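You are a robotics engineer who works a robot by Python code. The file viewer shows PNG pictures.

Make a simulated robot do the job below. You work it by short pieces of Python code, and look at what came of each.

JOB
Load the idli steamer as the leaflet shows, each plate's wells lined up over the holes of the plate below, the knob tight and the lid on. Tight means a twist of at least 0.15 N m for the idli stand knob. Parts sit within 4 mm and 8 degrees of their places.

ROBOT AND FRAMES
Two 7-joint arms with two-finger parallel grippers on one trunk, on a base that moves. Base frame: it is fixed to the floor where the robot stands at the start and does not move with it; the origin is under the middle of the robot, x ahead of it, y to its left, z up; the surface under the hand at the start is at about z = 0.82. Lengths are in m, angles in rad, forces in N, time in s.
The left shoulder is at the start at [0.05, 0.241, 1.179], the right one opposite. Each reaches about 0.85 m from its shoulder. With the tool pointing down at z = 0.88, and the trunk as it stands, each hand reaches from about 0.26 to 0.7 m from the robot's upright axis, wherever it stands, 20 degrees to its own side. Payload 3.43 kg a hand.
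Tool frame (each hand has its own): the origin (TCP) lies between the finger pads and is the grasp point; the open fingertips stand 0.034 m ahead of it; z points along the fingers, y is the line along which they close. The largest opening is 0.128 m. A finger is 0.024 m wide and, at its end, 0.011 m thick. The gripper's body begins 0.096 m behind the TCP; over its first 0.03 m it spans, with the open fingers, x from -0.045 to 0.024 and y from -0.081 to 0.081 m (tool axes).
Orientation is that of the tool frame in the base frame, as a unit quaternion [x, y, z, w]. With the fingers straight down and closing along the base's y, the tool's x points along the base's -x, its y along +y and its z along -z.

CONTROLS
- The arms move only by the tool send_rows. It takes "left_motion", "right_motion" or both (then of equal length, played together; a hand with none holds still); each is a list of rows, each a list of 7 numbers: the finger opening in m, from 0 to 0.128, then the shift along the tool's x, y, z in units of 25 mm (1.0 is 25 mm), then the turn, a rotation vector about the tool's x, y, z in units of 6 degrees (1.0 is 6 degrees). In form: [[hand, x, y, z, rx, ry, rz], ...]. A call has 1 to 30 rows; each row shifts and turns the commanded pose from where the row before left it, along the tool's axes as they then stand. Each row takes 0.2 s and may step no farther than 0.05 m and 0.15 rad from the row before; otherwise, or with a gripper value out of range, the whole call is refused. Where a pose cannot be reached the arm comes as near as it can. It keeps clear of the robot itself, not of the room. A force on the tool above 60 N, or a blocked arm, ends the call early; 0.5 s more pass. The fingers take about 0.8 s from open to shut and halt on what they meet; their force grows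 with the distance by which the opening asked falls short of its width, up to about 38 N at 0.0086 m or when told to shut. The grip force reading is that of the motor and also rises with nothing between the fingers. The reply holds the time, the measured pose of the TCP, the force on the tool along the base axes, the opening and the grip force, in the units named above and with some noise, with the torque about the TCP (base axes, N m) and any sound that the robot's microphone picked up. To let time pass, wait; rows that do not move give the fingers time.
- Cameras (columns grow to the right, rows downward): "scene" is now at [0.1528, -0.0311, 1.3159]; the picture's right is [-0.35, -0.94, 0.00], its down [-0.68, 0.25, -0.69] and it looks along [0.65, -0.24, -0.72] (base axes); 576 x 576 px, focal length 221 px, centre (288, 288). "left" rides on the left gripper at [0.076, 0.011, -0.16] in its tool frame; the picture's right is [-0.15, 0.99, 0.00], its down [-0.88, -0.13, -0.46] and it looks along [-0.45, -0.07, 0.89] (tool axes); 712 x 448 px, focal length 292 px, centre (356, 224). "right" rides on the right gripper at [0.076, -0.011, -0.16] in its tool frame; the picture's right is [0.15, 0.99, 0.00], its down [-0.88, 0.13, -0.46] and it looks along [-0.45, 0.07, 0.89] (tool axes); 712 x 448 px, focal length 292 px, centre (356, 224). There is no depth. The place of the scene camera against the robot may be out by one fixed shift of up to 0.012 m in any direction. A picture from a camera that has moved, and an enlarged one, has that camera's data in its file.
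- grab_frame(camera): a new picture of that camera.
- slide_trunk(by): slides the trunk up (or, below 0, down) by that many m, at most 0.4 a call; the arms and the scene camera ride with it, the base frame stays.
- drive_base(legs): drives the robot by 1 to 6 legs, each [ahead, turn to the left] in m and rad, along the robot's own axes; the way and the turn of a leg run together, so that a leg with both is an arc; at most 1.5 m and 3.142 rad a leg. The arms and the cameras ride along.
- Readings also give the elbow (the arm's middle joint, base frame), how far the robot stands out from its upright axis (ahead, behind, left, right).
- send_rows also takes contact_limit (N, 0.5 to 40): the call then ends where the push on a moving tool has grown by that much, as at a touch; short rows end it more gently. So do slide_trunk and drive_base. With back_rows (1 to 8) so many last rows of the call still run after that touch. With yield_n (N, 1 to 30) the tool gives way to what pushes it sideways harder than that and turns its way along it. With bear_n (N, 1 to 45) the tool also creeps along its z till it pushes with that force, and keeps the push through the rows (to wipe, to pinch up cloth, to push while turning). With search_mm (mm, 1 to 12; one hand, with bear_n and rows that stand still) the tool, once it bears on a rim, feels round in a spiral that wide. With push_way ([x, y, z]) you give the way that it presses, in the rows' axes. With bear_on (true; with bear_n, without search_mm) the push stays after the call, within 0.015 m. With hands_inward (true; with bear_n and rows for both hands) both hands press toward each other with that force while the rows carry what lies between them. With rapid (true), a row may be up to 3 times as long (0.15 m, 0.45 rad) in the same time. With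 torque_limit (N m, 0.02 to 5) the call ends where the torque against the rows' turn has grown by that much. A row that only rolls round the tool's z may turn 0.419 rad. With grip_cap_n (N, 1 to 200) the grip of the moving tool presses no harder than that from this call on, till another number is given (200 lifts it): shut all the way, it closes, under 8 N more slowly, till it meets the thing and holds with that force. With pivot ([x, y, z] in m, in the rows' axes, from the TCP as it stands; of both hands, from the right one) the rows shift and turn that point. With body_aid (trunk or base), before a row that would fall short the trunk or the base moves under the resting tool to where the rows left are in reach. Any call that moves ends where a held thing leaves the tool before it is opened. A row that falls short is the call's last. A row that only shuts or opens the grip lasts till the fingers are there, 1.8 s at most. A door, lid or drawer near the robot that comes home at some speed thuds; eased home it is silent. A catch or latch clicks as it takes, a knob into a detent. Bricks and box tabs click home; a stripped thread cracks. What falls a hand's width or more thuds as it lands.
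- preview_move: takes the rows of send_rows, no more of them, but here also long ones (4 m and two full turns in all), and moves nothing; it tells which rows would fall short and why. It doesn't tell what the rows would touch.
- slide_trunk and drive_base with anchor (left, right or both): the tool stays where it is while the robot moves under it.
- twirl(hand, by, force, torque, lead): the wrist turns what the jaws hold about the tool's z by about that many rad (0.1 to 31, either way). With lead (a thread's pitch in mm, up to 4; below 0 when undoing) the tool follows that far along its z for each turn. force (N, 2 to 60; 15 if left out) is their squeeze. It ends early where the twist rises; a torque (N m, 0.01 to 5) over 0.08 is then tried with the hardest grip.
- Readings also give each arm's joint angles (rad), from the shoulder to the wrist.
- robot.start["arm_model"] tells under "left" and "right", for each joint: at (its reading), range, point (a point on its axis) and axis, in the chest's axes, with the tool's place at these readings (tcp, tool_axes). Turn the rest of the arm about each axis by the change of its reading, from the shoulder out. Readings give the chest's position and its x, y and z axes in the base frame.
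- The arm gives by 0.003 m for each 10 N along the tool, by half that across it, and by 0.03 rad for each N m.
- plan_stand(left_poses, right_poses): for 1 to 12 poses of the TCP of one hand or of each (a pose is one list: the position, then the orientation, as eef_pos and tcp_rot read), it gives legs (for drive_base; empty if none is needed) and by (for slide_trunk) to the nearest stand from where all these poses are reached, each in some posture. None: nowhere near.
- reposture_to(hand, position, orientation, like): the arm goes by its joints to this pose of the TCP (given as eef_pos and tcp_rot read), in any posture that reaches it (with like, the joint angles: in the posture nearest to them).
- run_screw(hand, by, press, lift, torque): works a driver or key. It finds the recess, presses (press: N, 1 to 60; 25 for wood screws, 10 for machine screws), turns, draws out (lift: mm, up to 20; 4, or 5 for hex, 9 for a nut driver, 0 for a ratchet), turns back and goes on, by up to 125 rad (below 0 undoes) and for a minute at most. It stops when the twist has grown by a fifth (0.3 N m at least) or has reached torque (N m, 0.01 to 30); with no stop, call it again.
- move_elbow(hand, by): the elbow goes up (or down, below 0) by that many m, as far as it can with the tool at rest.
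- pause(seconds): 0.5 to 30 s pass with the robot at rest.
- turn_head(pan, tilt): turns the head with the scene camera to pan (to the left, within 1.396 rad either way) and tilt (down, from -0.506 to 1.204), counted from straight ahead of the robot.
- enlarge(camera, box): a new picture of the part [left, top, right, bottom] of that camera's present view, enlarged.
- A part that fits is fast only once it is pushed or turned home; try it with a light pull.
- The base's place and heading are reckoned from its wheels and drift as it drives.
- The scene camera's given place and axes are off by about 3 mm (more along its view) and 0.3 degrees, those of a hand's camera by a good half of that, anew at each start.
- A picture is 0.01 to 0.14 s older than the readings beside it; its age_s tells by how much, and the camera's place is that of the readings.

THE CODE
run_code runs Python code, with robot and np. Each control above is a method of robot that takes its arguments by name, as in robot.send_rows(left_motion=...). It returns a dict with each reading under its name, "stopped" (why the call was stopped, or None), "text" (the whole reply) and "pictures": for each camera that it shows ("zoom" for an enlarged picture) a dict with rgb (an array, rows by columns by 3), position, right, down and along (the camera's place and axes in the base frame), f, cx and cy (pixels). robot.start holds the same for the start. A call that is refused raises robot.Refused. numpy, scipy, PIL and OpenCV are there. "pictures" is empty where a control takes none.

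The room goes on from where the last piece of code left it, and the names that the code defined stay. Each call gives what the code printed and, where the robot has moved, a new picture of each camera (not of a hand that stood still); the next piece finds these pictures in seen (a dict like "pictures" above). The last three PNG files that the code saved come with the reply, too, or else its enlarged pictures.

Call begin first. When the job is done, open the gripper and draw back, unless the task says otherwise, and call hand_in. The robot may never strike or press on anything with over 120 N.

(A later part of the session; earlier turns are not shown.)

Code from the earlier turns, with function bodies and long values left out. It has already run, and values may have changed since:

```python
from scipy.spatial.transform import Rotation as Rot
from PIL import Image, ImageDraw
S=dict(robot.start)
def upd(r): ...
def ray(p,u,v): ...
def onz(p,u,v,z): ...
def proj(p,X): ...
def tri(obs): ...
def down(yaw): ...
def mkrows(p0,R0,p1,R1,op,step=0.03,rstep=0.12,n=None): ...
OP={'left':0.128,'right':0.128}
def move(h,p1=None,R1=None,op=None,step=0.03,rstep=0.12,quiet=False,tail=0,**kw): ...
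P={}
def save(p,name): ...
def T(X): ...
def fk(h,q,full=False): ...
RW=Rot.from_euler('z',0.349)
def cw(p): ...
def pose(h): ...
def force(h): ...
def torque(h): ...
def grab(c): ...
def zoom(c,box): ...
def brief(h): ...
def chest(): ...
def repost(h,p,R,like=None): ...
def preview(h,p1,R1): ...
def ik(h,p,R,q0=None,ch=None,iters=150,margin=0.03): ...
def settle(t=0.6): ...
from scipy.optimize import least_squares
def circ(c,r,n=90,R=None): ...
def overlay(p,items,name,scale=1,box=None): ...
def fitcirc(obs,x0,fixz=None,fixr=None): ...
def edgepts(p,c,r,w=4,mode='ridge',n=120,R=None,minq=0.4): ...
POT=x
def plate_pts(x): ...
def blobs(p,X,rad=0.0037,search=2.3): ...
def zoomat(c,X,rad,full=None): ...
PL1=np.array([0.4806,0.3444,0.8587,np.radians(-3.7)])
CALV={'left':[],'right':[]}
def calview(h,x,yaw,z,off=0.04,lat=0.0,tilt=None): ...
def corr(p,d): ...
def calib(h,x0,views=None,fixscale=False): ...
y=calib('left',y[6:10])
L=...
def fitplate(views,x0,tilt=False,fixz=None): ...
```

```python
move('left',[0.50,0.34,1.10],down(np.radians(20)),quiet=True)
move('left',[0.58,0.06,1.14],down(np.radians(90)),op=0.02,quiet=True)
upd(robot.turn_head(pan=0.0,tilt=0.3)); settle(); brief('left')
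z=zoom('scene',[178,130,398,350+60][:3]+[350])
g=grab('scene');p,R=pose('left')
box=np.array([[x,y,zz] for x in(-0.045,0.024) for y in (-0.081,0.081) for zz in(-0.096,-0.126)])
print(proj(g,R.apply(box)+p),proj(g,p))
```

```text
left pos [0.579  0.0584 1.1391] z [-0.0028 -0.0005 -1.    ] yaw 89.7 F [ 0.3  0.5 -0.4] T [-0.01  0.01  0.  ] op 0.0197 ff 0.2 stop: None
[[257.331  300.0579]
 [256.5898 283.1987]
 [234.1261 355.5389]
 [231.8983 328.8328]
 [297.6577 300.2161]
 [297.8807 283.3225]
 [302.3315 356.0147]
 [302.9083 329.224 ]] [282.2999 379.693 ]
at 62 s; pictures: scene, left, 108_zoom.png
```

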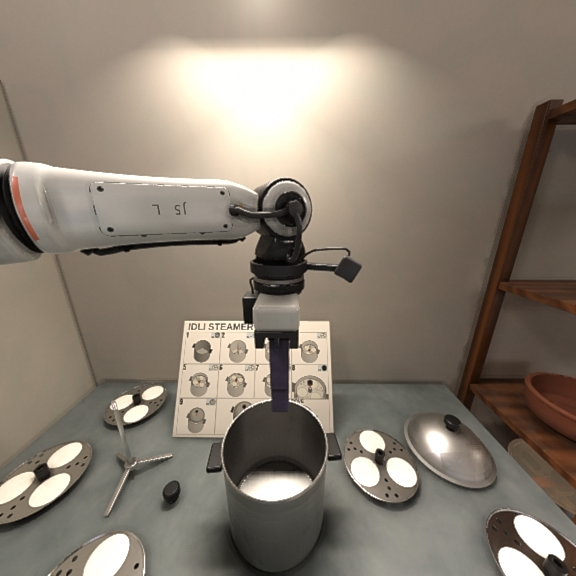

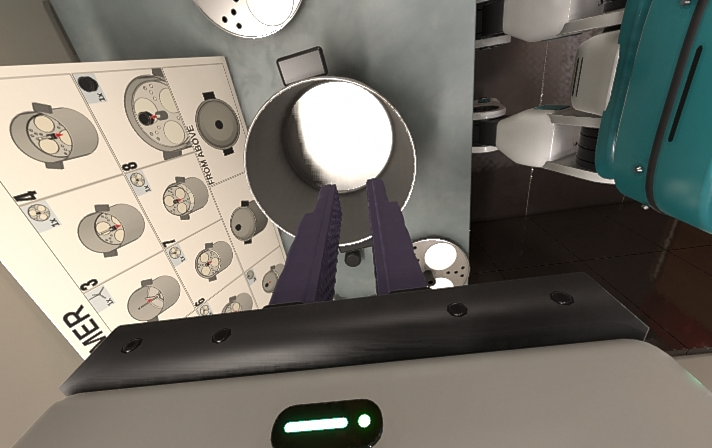

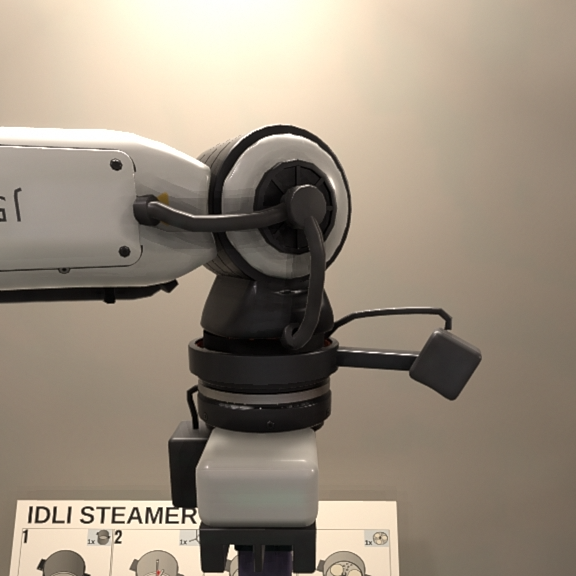

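```python
def calib(h,x0):
    views=[v for v in CALV[h] if len(v[1])>5]; n=len(views)
    def res(y):
        out=[];x=y[6:10]
        X=plate_pts(x); X[:,:2]=x[:2]+(X[:,:2]-x[:2])*(1+y[10]); nu=y[11:].reshape(n,6)
        for (p,d),e in zip(views,nu):
            q=corr(p,y[:6]+e); ii=list(d)
            dist=np.linalg.norm(X.mean(0)-q['position'])
            out+=list(((proj(q,X[ii])-np.array([d[i] for i in ii]))*dist/p['f']/0.00008).ravel())
        return np.r_[out,y[:3]/0.0015,y[3:6]/0.003,y[10]/0.005,(nu[:,:3]/0.0006).ravel(),(nu[:,3:]/0.0015).ravel()]
    s=least_squares(res,np.r_[np.zeros(6),x0,0,np.zeros(6*n)],x_scale=0.001)
    C=np.linalg.inv(s.jac.T@s.jac); print('sd',np.sqrt(np.diag(C))[:11]); return s.x[:11]
YL=calib('left',PL1);print(YL)
CAL={'left':YL[:6],'right':np.zeros(6),'scene':np.zeros(6)}
for p,d in CALV['left']: print(fitplate([(corr(p,YL[:6]),d)],PL1))
a,b=corr(P['l3s'],YL[:6]),corr(P['l4s'],YL[:6])
print('rod',tri([(a,502.5,397.5),(b,448.5,439.5)]),tri([(a,406.5,244),(b,501.5,273)]))
obs=[(corr(P[k],YL[:6]),edgepts(P[k],POT[:3],POT[3],w=3)) for k in ['l6','l5','l3','l2']]
print('pot',fitcirc(obs,POT))
for p,yw in [([0.664,0.398,0.96],54),([0.664,0.398,1.17],54),([0.608,0.07,1.17],0),([0.608,0.07,0.963],0),([0.608,0.07,1.17],120)]:
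    print(ik('left',p,down(np.radians(yw))))
```

```text
sd [0.0004 0.0008 0.0013 0.001  0.0015 0.0026 0.0003 0.0003 0.0018 0.0029
 0.003 ]
[ 0.0018  0.0002  0.0001  0.0025 -0.0002  0.0002  0.4798  0.3472  0.8606
 -0.0652 -0.0081]
(array([ 0.4801,  0.3461,  0.8581, -0.0651]), np.float64(0.05464445430124476))
(array([ 0.4808,  0.346 ,  0.8583, -0.0649]), np.float64(0.0682598086466027))
(array([ 0.4802,  0.3474,  0.8586, -0.0651]), np.float64(0.07321416957774068))
(array([ 0.4794,  0.3484,  0.858 , -0.0644]), np.float64(0.05546199078876998))
(array([ 0.4792,  0.3477,  0.8583, -0.065 ]), np.float64(0.06302218180671057))
(array([ 0.4807,  0.3471,  0.8582, -0.0661]), np.float64(0.08031335595028434))
(array([ 0.4798,  0.3477,  0.8572, -0.0656]), np.float64(0.06607848563342106))
(array([ 0.4803,  0.3495,  0.8567, -0.0648]), np.float64(0.04977059136218091))
(array([ 0.4785,  0.3471,  0.8585, -0.0658]), np.float64(0.07323353406869215))
rod (array([0.6638, 0.3976, 1.022 ]), array([0.0003, 0.0003])) (array([0.6637, 0.3973, 0.8506]), array([0.0003, 0.0003]))
pot (array([0.6079, 0.0703, 0.9975, 0.0906]), np.float64(0.00030087134041269226))
(array([ 1.8905,  0.8432, -2.0296,  1.3688, -1.3177,  1.4064, -1.7517]), np.float64(8.786108001919825e-06), array([0.3881, 0.5089, 1.2402]))
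(array([ 2.1606,  0.6976, -1.8782,  1.0588, -1.2214,  1.8614, -1.8648]), np.float64(3.3830286666982476e-05), array([0.3882, 0.4739, 1.3135]))
(array([ 2.0825,  0.1414, -1.612 ,  1.1624, -1.1119,  1.7956, -2.087 ]), np.float64(1.0639169992204689e-05), array([0.449 , 0.3137, 1.3306]))
(array([ 1.8097,  0.213 , -1.8343,  1.4588, -1.3111,  1.3924, -1.9587]), np.float64(0.00014858276857966147), array([0.478 , 0.3368, 1.2472]))
(array([ 2.2589,  0.1071, -1.9133,  1.1621, -0.8515,  1.6425, -0.096 ]), np.float64(1.0056294046306404e-07), array([0.4226, 0.304 , 1.3714]))
at 62 s; pictures: none, as the robot has not moved
```

```python
def grab(c): return corr(cw(robot.grab_frame(camera=c)['pictures'][c]),CAL[c])
def zoom(c,box): return corr(cw(robot.enlarge(camera=c,box=[int(round(b)) for b in box])['pictures']['zoom']),CAL[c])
print('leaf TL',tri([(P['s0'],178,166),(P['s1'],171,171),(P['sl'],487,214)]))
print('leaf TR',tri([(P['s0'],316,166),(P['s1'],334,171),(P['sr'],64,230)]))
print('leaf BL',tri([(P['l3'],380,203),(P['l4'],314,207),(P['l2'],375,258)]))
print('leaf BR',tri([(P['l6'],286,201),(P['sr'],132,329)]))
upd(robot.turn_head(pan=0.25,tilt=0.7))
ROD=np.array([0.6638,0.3976,1.022])
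move('left',[ROD[0],ROD[1],1.13],down(np.radians(53.6)),op=0.05,quiet=True); settle(); brief('left')
pz=zoomat('left',ROD-[0,0,0.06],0.06)
overlay(pz,[(circ(ROD,0.004,12),'red'),(circ([ROD[0],ROD[1],0.8506],0.012,24),'red')],'a.png')
```

```text
leaf TL (array([0.8746, 0.3456, 1.0912]), array([0.0029, 0.0022, 0.0033]))
leaf TR (array([ 0.8886, -0.0674,  1.0838]), array([0.0028, 0.0018, 0.0022]))
leaf BL (array([0.7408, 0.3514, 0.8379]), array([0.0018, 0.0019, 0.0009]))
leaf BR (array([ 0.743 , -0.0653,  0.8251]), array([0.0056, 0.0056]))
left pos [0.6643 0.3982 1.1315] z [ 0.0016  0.0012 -1.    ] yaw 53.6 F [-0.5  0.7  0.6] T [0.05 0.01 0.01] op 0.05 ff 0.0 stop: None
at 67 s; pictures: scene, left, a.png
```

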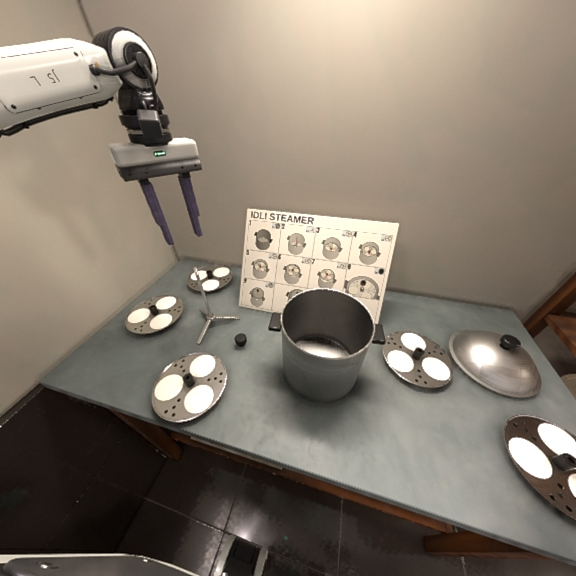

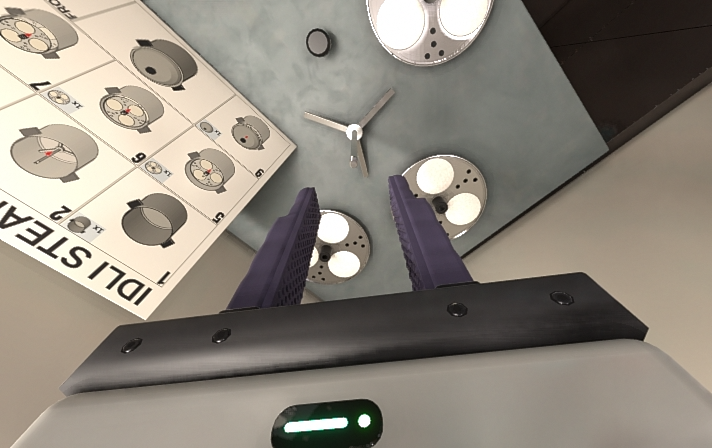

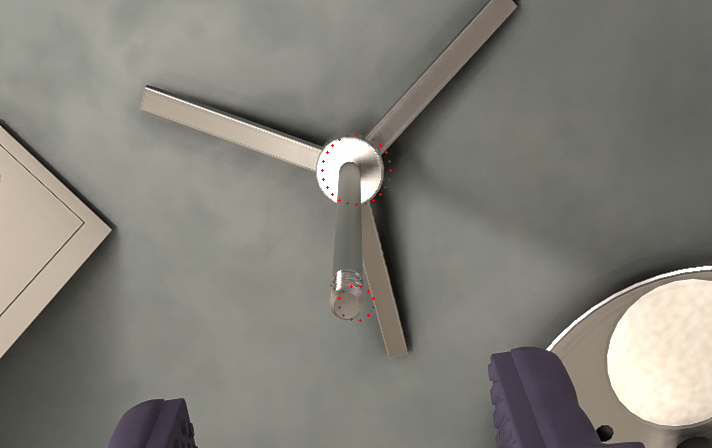

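```python
q,R=pose('left'); g=cw(robot.grab_frame(camera='left')['pictures']['left'])
print(R.inv().apply(g['position']-q),R.inv().apply(g['along']),R.inv().apply(g['right']))
cp,cR=chest(); t,Rt=fk('left',S['left_joint angles']); print(cR.apply(t)+cp,q,((cR*Rt).inv()*R).as_rotvec())
rel=[]
for (q,z,yw),(p,d) in list(zip(L,CALV['left']))[2:]:
    R=Rot.from_rotvec([z[1],-z[0],0])*down(np.radians(yw))
    rel.append(np.r_[R.inv().apply(p['position']-np.array(q)),R.inv().apply(p['right']),R.inv().apply(p['down']),R.inv().apply(p['along'])])
m=np.mean(rel,0);print(m)
for (q,z,yw),(p,d) in list(zip(L,CALV['left']))[2:]:
    R=Rot.from_rotvec([z[1],-z[0],0])*down(np.radians(yw))
    pp=dict(p);pp['position']=np.array(q)+R.apply(m[:3]);pp['right']=R.apply(m[3:6]);pp['down']=R.apply(m[6:9]);pp['along']=R.apply(m[9:])
    print(yw,fitplate([(corr(pp,YL[:6]),d)],PL1)[0],fitplate([(corr(p,YL[:6]),d)],PL1)[0])
```

```text
[ 0.0753  0.0095 -0.1605] [-0.4521 -0.0677  0.8894] [-0.1468  0.9892  0.0005]
[0.6647 0.3997 1.1319] [0.6643 0.3982 1.1315] [-0.0001 -0.0001  0.0002]
[ 0.076   0.0115 -0.1599 -0.1466  0.9892 -0.0002 -0.8807 -0.1306 -0.4554
 -0.4505 -0.0665  0.8903]
0.1 [ 0.4802  0.3485  0.8581 -0.0656] [ 0.4802  0.3474  0.8586 -0.0651]
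60 [ 0.48    0.3477  0.8585 -0.0656] [ 0.4794  0.3484  0.858  -0.0644]
120.1 [ 0.48    0.3471  0.8578 -0.0662] [ 0.4792  0.3477  0.8583 -0.065 ]
180.1 [ 0.4805  0.3479  0.8606 -0.0658] [ 0.4807  0.3471  0.8582 -0.0661]
180.1 [ 0.4803  0.3483  0.8573 -0.0647] [ 0.4798  0.3477  0.8572 -0.0656]
90 [ 0.4795  0.3481  0.8558 -0.066 ] [ 0.4803  0.3495  0.8567 -0.0648]
20 [ 0.4806  0.3486  0.8573 -0.0628] [ 0.4785  0.3471  0.8585 -0.0658]
at 67 s; pictures: none, as the robot has not moved
```

```python
REL={'left':list(rel),'right':[]}
_last={'left':None,'right':None}
def mount(h):
    m=np.mean(REL[h],0); M=m[3:].reshape(3,3).T; U,_,Vt=np.linalg.svd(M); return m[:3],U@Vt
def fixcam(c,p):
    p=cw(p)
    if c=='scene': return corr(p,CAL[c])
    q,R=pose(c)
    r=np.r_[R.inv().apply(p['position']-q),R.inv().apply(p['right']),R.inv().apply(p['down']),R.inv().apply(p['along'])]
    if (_last[c] is None or np.linalg.norm(q-_last[c])>0.01) and np.linalg.norm(r[:3]-[0.076,0.011*(1 if c=='left' else -1),-0.16])<0.007: REL[c].append(r);_last[c]=q
    mp,mM=mount(c)
    M1=Rot.from_matrix(np.array([p['right'],p['down'],p['along']]).T); M2=R*Rot.from_matrix(mM)
    M=(M2*Rot.from_rotvec(0.4*(M2.inv()*M1).as_rotvec())).as_matrix()
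    o=dict(p); o['position']=0.6*(q+R.apply(mp))+0.4*p['position']; o['right'],o['down'],o['along']=M.T
    o['raw']=dict(o)
    o=corr(o,CAL[c])
    t=dict(p);t['position']=mp;t['right'],t['down'],t['along']=mM.T; t=corr(t,CAL[c])
    o['intool']=t
    # tool pose consistent with this camera
    Rc=Rot.from_matrix(np.array([o['right'],o['down'],o['along']]).T)*Rot.from_matrix(np.array([t['right'],t['down'],t['along']]).T).inv()
    o['tool']=(o['position']-Rc.apply(t['position']),Rc)
    return o
def grab(c): return fixcam(c,robot.grab_frame(camera=c)['pictures'][c])
def zoom(c,box): return fixcam(c,robot.enlarge(camera=c,box=[int(round(b)) for b in box])['pictures']['zoom'])
def grip(h,op,n=2,**kw):
    OP[h]=op; r=upd(robot.send_rows(**{h+'_motion':[[op,0,0,0,0,0,0]]*n},**kw)); brief(h); return r
move('left',[0.6641,0.3972,1.06],down(np.radians(53.6)),quiet=True); settle(); brief('left')
pz=zoomat('left',ROD-[0,0,0.03],0.05)
print(onz(pz,356,224,1.022))
overlay(pz,[(circ(ROD,0.004,12),'red'),(circ([ROD[0],ROD[1],0.8506],0.012,24),'red')],'a.png')
move('left',[0.6641,0.3972,0.96],down(np.radians(53.6)),step=0.02,quiet=True,contact_limit=5); settle(); brief('left')
```

```text
left pos [0.6643 0.3981 1.0605] z [ 0.0016  0.0012 -1.    ] yaw 53.6 F [ 0.6 -1.  -0.9] T [-0.02 -0.01  0.03] op 0.05 ff 0.1 stop: None
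[0.6536 0.3875 1.022 ]
left pos [0.6632 0.3987 0.9605] z [ 0.0016  0.0012 -1.    ] yaw 53.6 F [-0.7  0.8  0.8] T [-0.02 -0.02  0.01] op 0.05 ff 0.1 stop: None
at 73 s; pictures: scene, left, a.png
```

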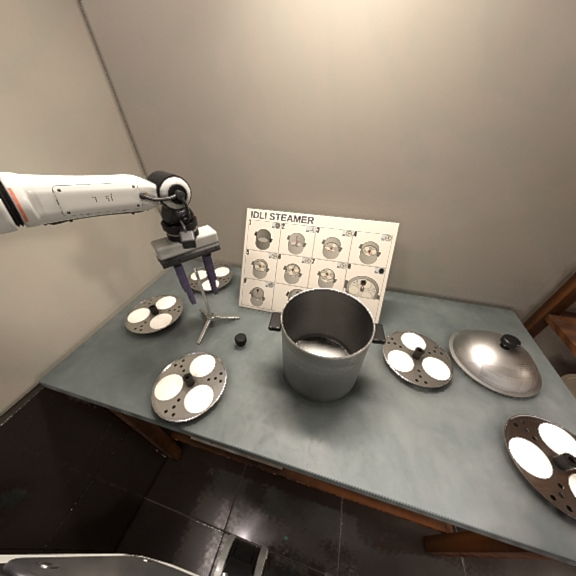

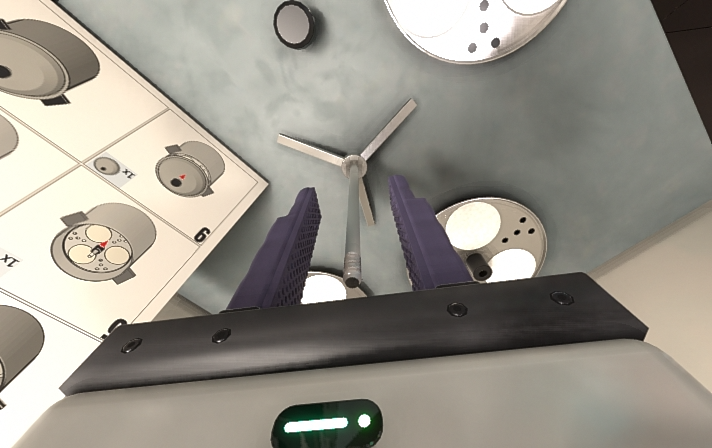

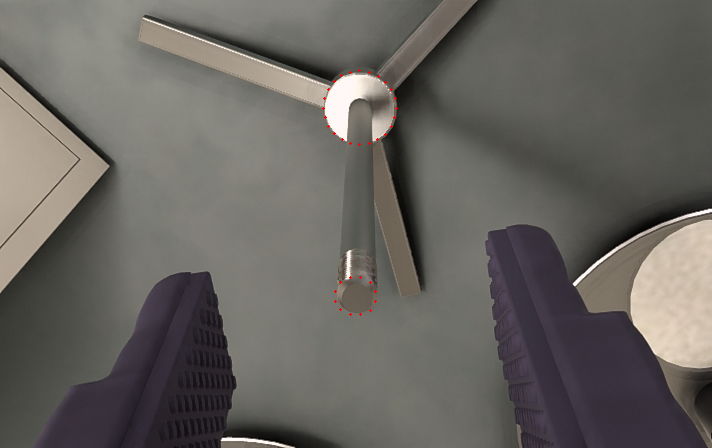

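```python
pz=zoom('left',[256,140,456,300]); save(pz,'a.png')
g=grab('left'); t=g['intool']
print('rod top in tool',onz(t,352,282,-0.0615),'hub in tool',onz(t,354.5,166.5,0.110))
grip('left',0.0,n=3,grip_cap_n=30); settle(); brief('left')
pz=zoom('left',[256,90,456,216]); save(pz,'b.png')
```

```text
rod top in tool [-0.0006  0.0001 -0.0615] hub in tool [0.0003 0.0005 0.11  ]
left pos [0.6634 0.3987 0.9605] z [ 0.0016  0.0012 -1.    ] yaw 53.6 F [0.4 0.8 0.7] T [ 0.09 -0.02  0.  ] op 0.0072 ff 33.8 stop: None
left pos [0.6633 0.3986 0.9605] z [ 0.0016  0.0012 -1.    ] yaw 53.6 F [ 0.5 -0.3  1.1] T [-0.02  0.07  0.02] op 0.0072 ff 34.5 stop: None
at 76 s; pictures: scene, left, a.png, b.png
```

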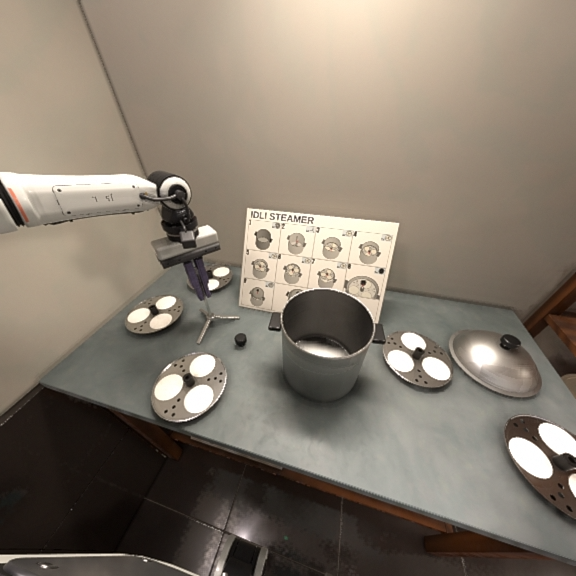

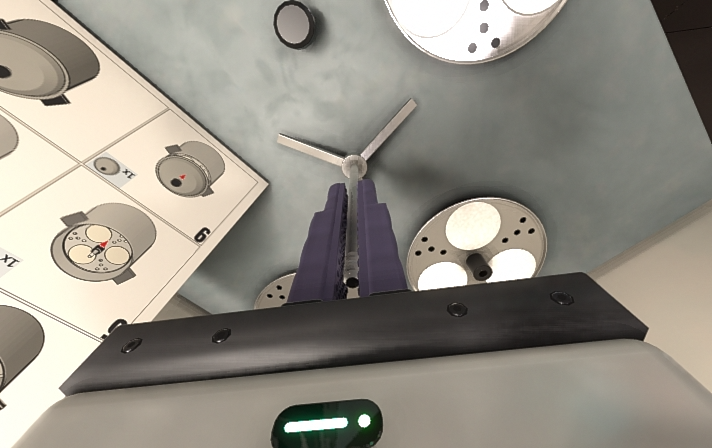

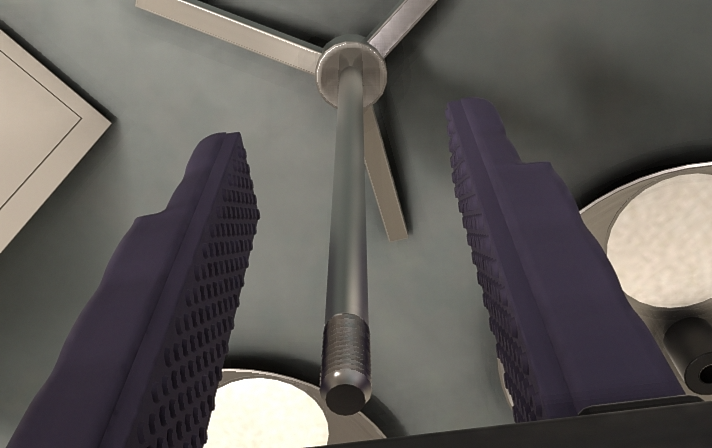

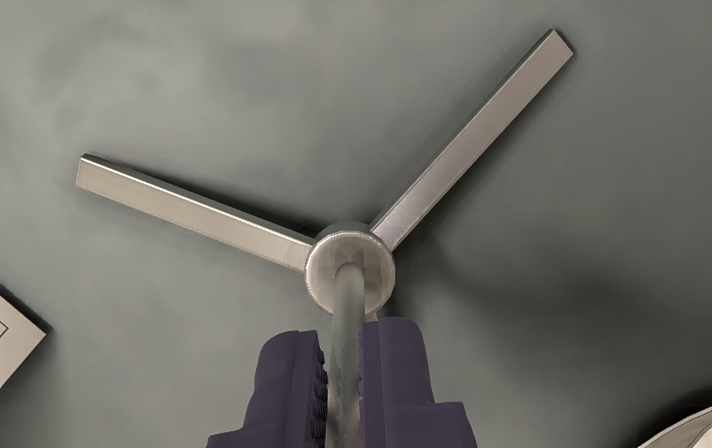

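```python
def mforce(h,t=1.0):
    settle(t); return RW.apply(S[h+'_mean force'])
f0=mforce('left')
move('left',[0.6633,0.3986,1.18],down(np.radians(53.6)),step=0.025); print(f0,mforce('left'))
move('left',[0.6079,0.0703,1.18],down(0),step=0.025,rstep=0.08,quiet=True); settle(); brief('left')
upd(robot.turn_head(pan=0.0,tilt=0.7))
g=grab('left'); P['stand_over']=g
pz=zoom('left',[210,0,500,182])
overlay(pz,[(circ([0.6079,0.0703,0.9975],0.0906),'red')],'a.png',2)
```

```text
left pos [0.6636 0.398  1.1328] z [ 0.0028 -0.0004 -1.    ] yaw 53.6 F [-0.9  1.  -0.1] T [-0.04  0.02  0.02] op 0.0001 ff 0.0 stop: stopped in row 9 (left hand): the held thing left the tool; the commanded pose is now the measured one
  !! heard: thud
[-0.0716 -0.622   0.    ] [ 0.006  -0.1042 -0.2   ]
left pos [0.6068 0.0711 1.1803] z [ 0.0013  0.0043 -1.    ] yaw -0.2 F [ 0.2  0.1 -0.1] T [ 0.03  0.01 -0.01] op 0.0001 ff 0.0 stop: None
at 85 s; pictures: scene, left, a.png
```

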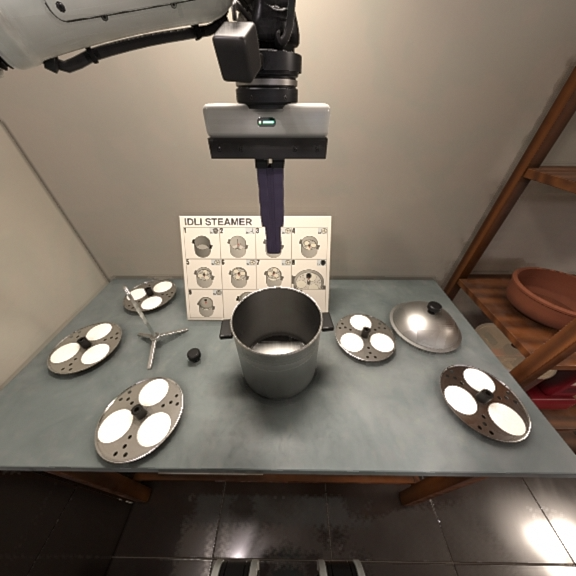

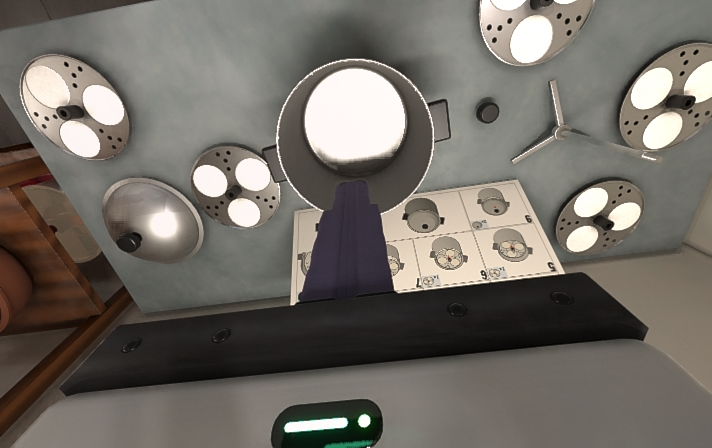

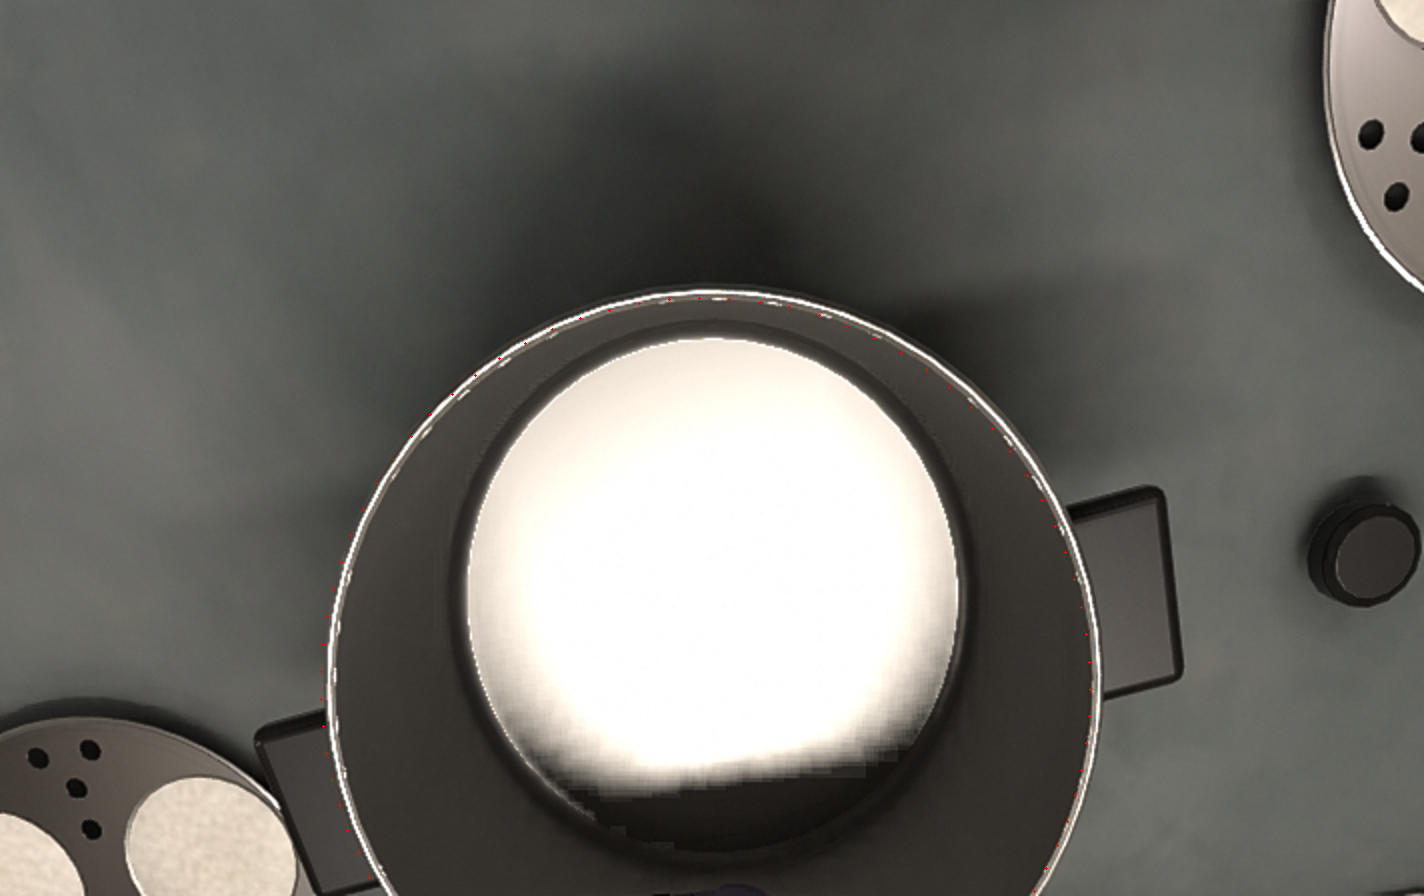

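```python
class Halt(Exception): pass
def mv(h,*a,**k):
    k.setdefault('quiet',True)
    r=move(h,*a,**k)
    if r['stopped'] or 'out of reach' in r['text'] or 'heard' in r['text']:
        brief(h); raise Halt(r['stopped'])
    return r
OP['left']=0.05
mv('left',[ROD[0],ROD[1],1.15],down(np.radians(53.6)),grip_cap_n=200)
mv('left',[ROD[0],ROD[1],1.10],down(np.radians(53.6))); settle(); brief('left')
pz=zoomat('left',ROD-[0,0,0.12],0.10); P['st2']=pz
legs=np.array([[0.586,0.3987,0.8212],[0.703,0.3293,0.823],[0.7052,0.4663,0.8203]])
overlay(pz,[(circ(ROD,0.004,12),'red'),(circ([ROD[0],ROD[1],0.8506],0.012,24),'red'),(legs,'red')],'a.png',2)
```

```text
left pos [0.6645 0.3969 1.1021] z [ 0.0068 -0.0024 -1.    ] yaw 54.1 F [-0.4  0.3 -0.6] T [-0.01 -0.   -0.01] op 0.0498 ff 0.1 stop: None
at 89 s; pictures: scene, left, a.png
```

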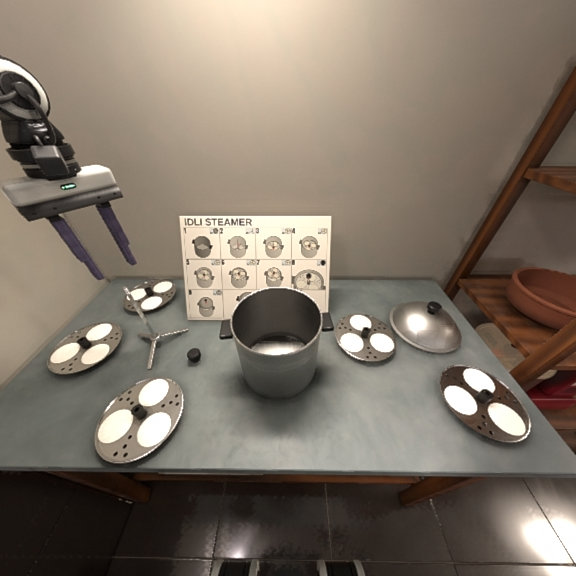

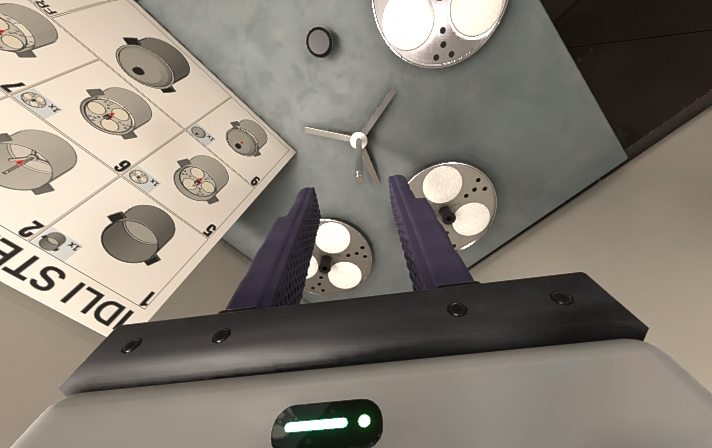

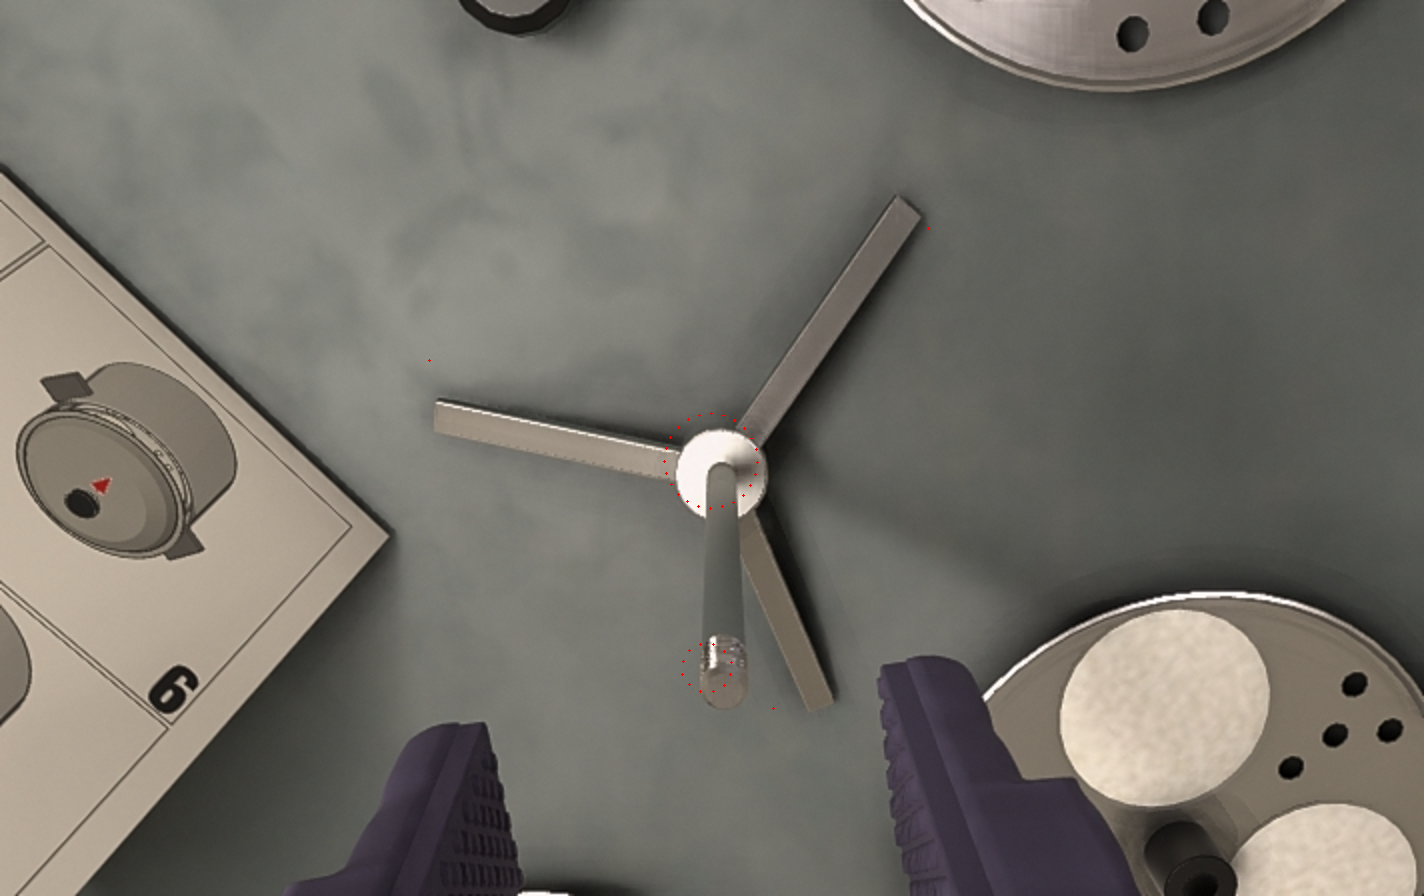

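```python
pz=P['st2']
a=onz(pz,722/2,474/2,0.8506);b=onz(pz,722.5/2,687/2,1.022);print(a,b)
lg=[onz(pz,u/2,v/2,0.8215) for u,v in [(436,416),(909,207),(820,706)]]
c=np.mean(lg,0);print(c,[np.degrees(np.arctan2(*(l-c)[[1,0]])) for l in lg])
ROD=np.array([(a[0]+b[0])/2,(a[1]+b[1])/2,1.022])
SY=np.mean([np.degrees(np.arctan2(*(l-c)[[1,0]]))%120 for l in lg]);print(SY)
Rg=down(np.radians(SY-5.8))
mv('left',[ROD[0],ROD[1],1.065],Rg); settle()
mv('left',[ROD[0],ROD[1],1.010],Rg,step=0.02,contact_limit=5); settle(); brief('left')
pz=zoom('left',[276,110,436,240]); save(pz,'a.png'); P['st3']=pz
```

```text
[0.664  0.4018 0.8506] [0.6642 0.4016 1.022 ]
[0.6646 0.4021 0.8215] [np.float64(-52.01257868024136), np.float64(-172.15712607486694), np.float64(67.81123155608013)]
67.88050893365728
left pos [0.6636 0.4025 1.0089] z [ 0.0013 -0.0015 -1.    ] yaw 61.9 F [0.4 0.3 0. ] T [-0.01  0.01 -0.01] op 0.0498 ff 0.1 stop: None
at 94 s; pictures: scene, left, a.png
```

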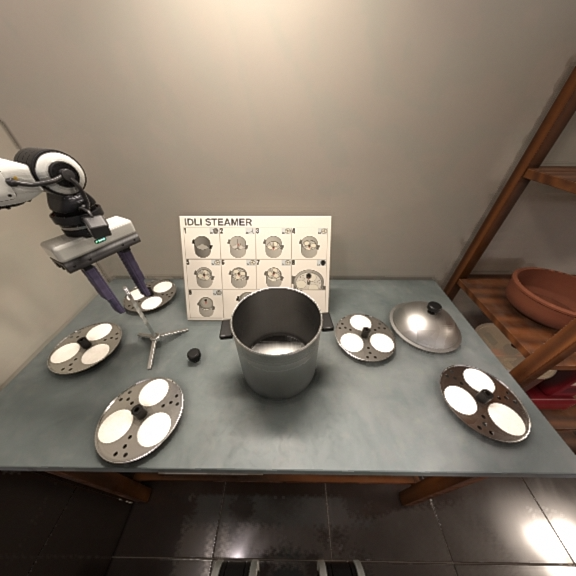

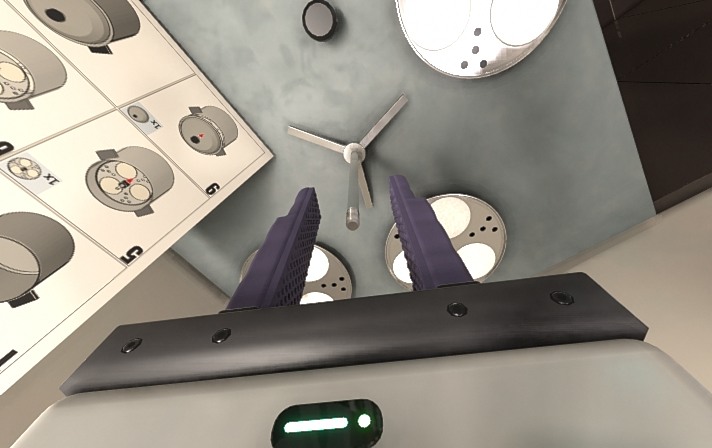

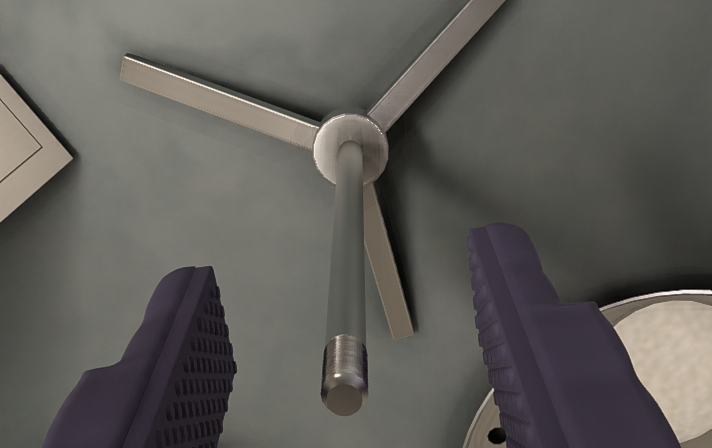

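```python
def rel(h,d,step=0.02,n=None,tail=0,**kw):
    p,R=pose(h); return mv(h,p+np.array(d),R,step=step,tail=tail,**kw)
def strip(ps,name,box,scale=1):
    ims=[Image.fromarray(np.asarray(p['rgb'],np.uint8)).crop(box) for p in ps]
    W=sum(i.width for i in ims); o=Image.new('RGB',(W,ims[0].height)); x=0
    for i in ims: o.paste(i,(x,0)); x+=i.width
    o.resize((int(W*scale),int(o.height*scale))).save(name)
grip('left',0.0,n=3,grip_cap_n=200); print(mforce('left'))
ps=[zoom('left',[276,110,436,240])]
rel('left',[0,0,0.006]); 
for i in range(4):
    print(mforce('left',1.5),S['left_opening'],S['left_finger_force'],S['left_ft_torque']); ps.append(zoom('left',[276,110,436,240]))
strip(ps,'a.png',(200,0,500,448))
```

```text
left pos [0.6638 0.4025 1.009 ] z [ 0.0013 -0.0015 -1.    ] yaw 61.9 F [ 1.2 -0.2 -1.3] T [0.01 0.01 0.01] op 0.0069 ff 38.1 stop: None
[ 0.5947 -0.3476  0.32  ]
[ 0.2273  0.0188 -1.93  ] 0.0069 38.3 [-0.03, 0.01, 0.05]
[-0.0974  0.2093 -2.    ] 0.0069 38.2 [-0.02, -0.01, 0.02]
[-0.0128  0.123  -2.21  ] 0.0069 38.5 [0.03, -0.01, -0.01]
[-0.0863  0.1495 -2.15  ] 0.0069 38.5 [-0.02, -0.04, -0.01]
at 103 s; pictures: scene, left, a.png
```

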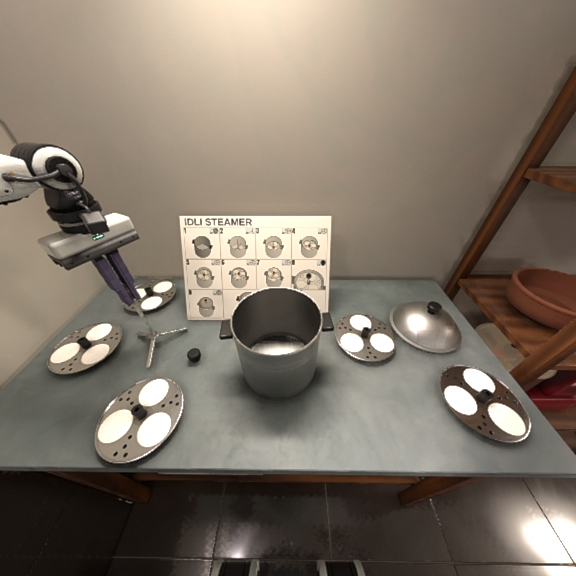

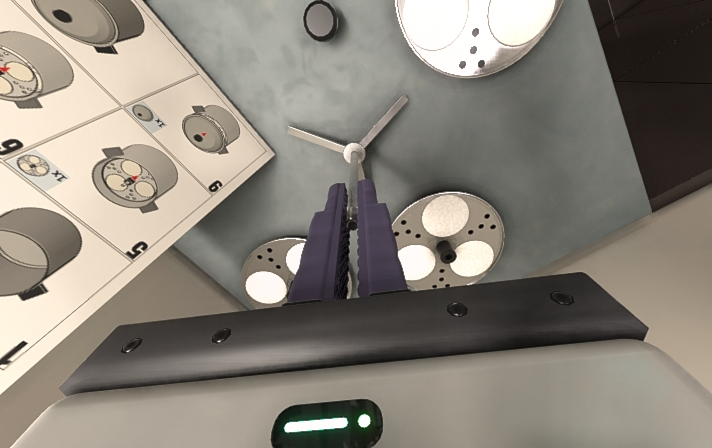

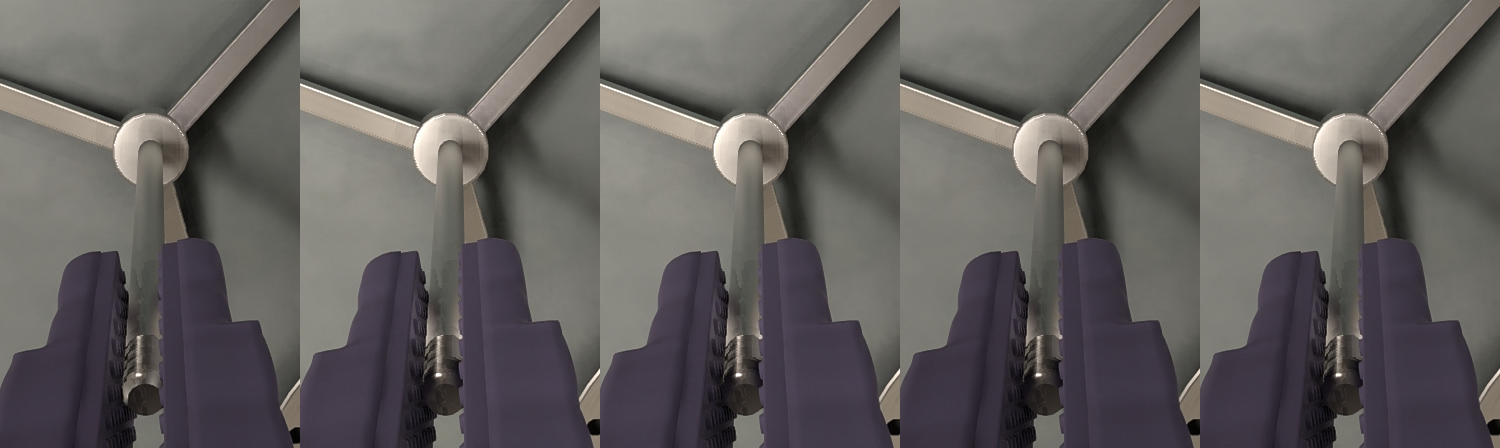

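```python
ps=[zoom('left',[276,110,436,240])]
rows=[[0,0,0,-0.6,0,0,0],[0,0,0,0,0,0,0],[0,0,0,0.6,0,0,0],[0,0,0,0,0,0,0]]*4
r=upd(robot.send_rows(left_motion=rows)); brief('left'); print(mforce('left')); ps.append(zoom('left',[276,110,436,240]))
rel('left',[0,0,0.02],step=0.01); print(mforce('left')); ps.append(zoom('left',[276,110,436,240]))
strip(ps,'a.png',(200,0,500,448))
cp,cR=chest()
for dz in (0,0.05):
  for p,yw in [([0.664,0.402,1.225],62),([0.608,0.07,1.225],0),([0.608,0.07,1.012],0)]:
    print(dz,ik('left',p,down(np.radians(yw)),ch=(cp+[0,0,dz],cR)))
```

```text
left pos [0.6652 0.4026 1.0168] z [ 0.0013 -0.0015 -1.    ] yaw 61.9 F [-0.2 -1.  -1.5] T [-0.03  0.01  0.01] op 0.0069 ff 38.2 stop: None
[ 0.088  -0.0957 -2.16  ]
[ 0.3315 -0.0922 -1.88  ]
0 (array([ 2.2266,  0.5912, -1.8852,  0.8418, -1.2086,  1.9771, -1.8288]), np.float64(7.523092781456923e-05), array([0.3942, 0.4461, 1.3359]))
0 (array([ 2.1845,  0.0698, -1.6251,  0.9721, -1.0433,  1.8968, -2.1762]), np.float64(2.2023597750982564e-05), array([0.4339, 0.2912, 1.3555]))
0 (array([ 1.8865,  0.2166, -1.7801,  1.4359, -1.2457,  1.4805, -1.9781]), np.float64(5.106313312973425e-05), array([0.472 , 0.3373, 1.2688]))
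0.05 (array([ 2.1746,  0.6909, -1.8879,  1.0332, -1.2164,  1.8742, -1.7452]), np.float64(7.583791153997535e-07), array([0.388 , 0.472 , 1.3648]))
0.05 (array([ 2.1177,  0.1349, -1.6493,  1.1462, -1.0706,  1.7874, -2.105 ]), np.float64(0.00018838874975147577), array([0.4446, 0.3115, 1.3872]))
0.05 (array([ 1.8095,  0.2152, -1.8297,  1.4611, -1.3126,  1.3966, -1.9572]), np.float64(5.8780276568410686e-05), array([0.4784, 0.3372, 1.295 ]))
at 109 s; pictures: scene, left, a.png
```

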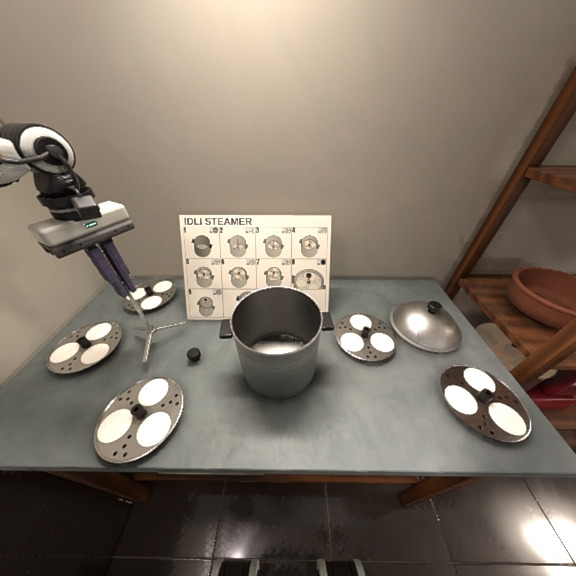

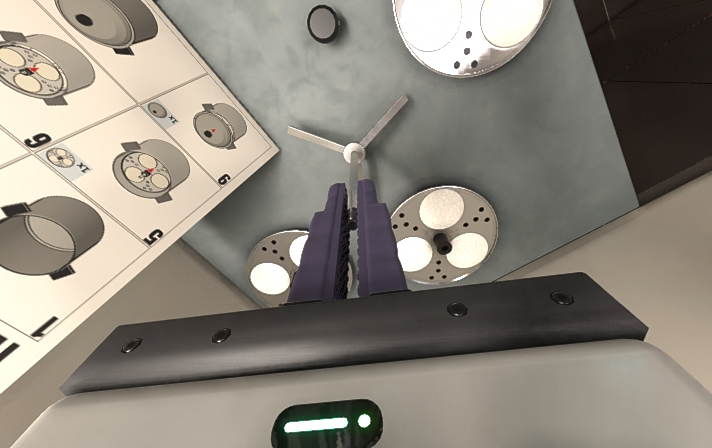

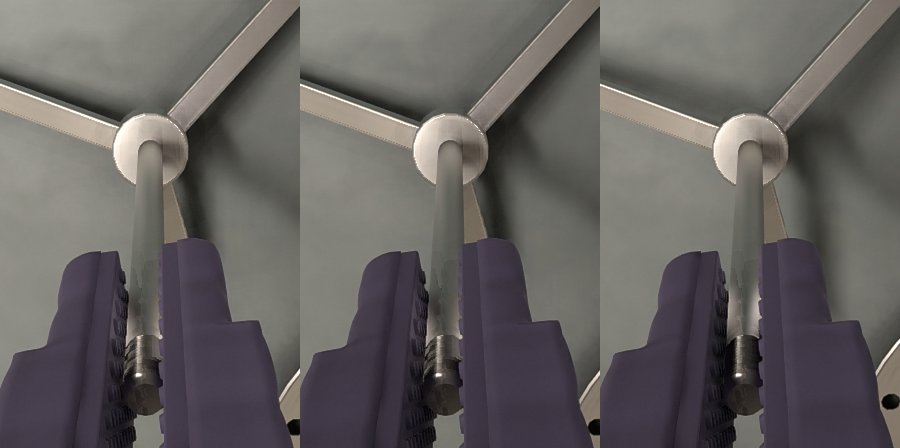

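```python
r=upd(robot.slide_trunk(by=0.045)); brief('left'); print(S['trunk travel left (down, up)'])
assert not r['stopped'] and S['left_opening']>0.005
mv('left',[0.655,0.39,1.215],Rg,step=0.012); print(mforce('left')); brief('left')
mv('left',[0.6079,0.0703,1.215],down(0),step=0.015,rstep=0.06); settle(); brief('left')
g=grab('left'); P['stand_over']=g
pz=zoom('left',[220,50,490,220]); P['so_z']=pz
overlay(pz,[(circ([0.6079,0.0703,0.9975],0.0906),'red')],'a.png',2)
```

```text
left pos [0.6655 0.4036 1.0801] z [ 0.  0. -1.] yaw 61.9 F [-0.3 -1.1 -1. ] T [ 0.    0.   -0.02] op 0.0069 ff 37.8 stop: None
[-0.395, 0.006]
[ 0.076   0.1128 -1.88  ]
left pos [0.6554 0.3883 1.2154] z [ 0.0013 -0.0015 -1.    ] yaw 61.9 F [-0.9 -0.4 -2.2] T [ 0.02 -0.    0.02] op 0.0069 ff 37.6 stop: None
left pos [0.6107 0.07   1.2152] z [-0.0046  0.0032 -1.    ] yaw 0.3 F [ 0.1 -0.2 -3.3] T [-0.03  0.01  0.  ] op 0.0069 ff 37.9 stop: None
at 119 s; pictures: scene, right, left, a.png
```

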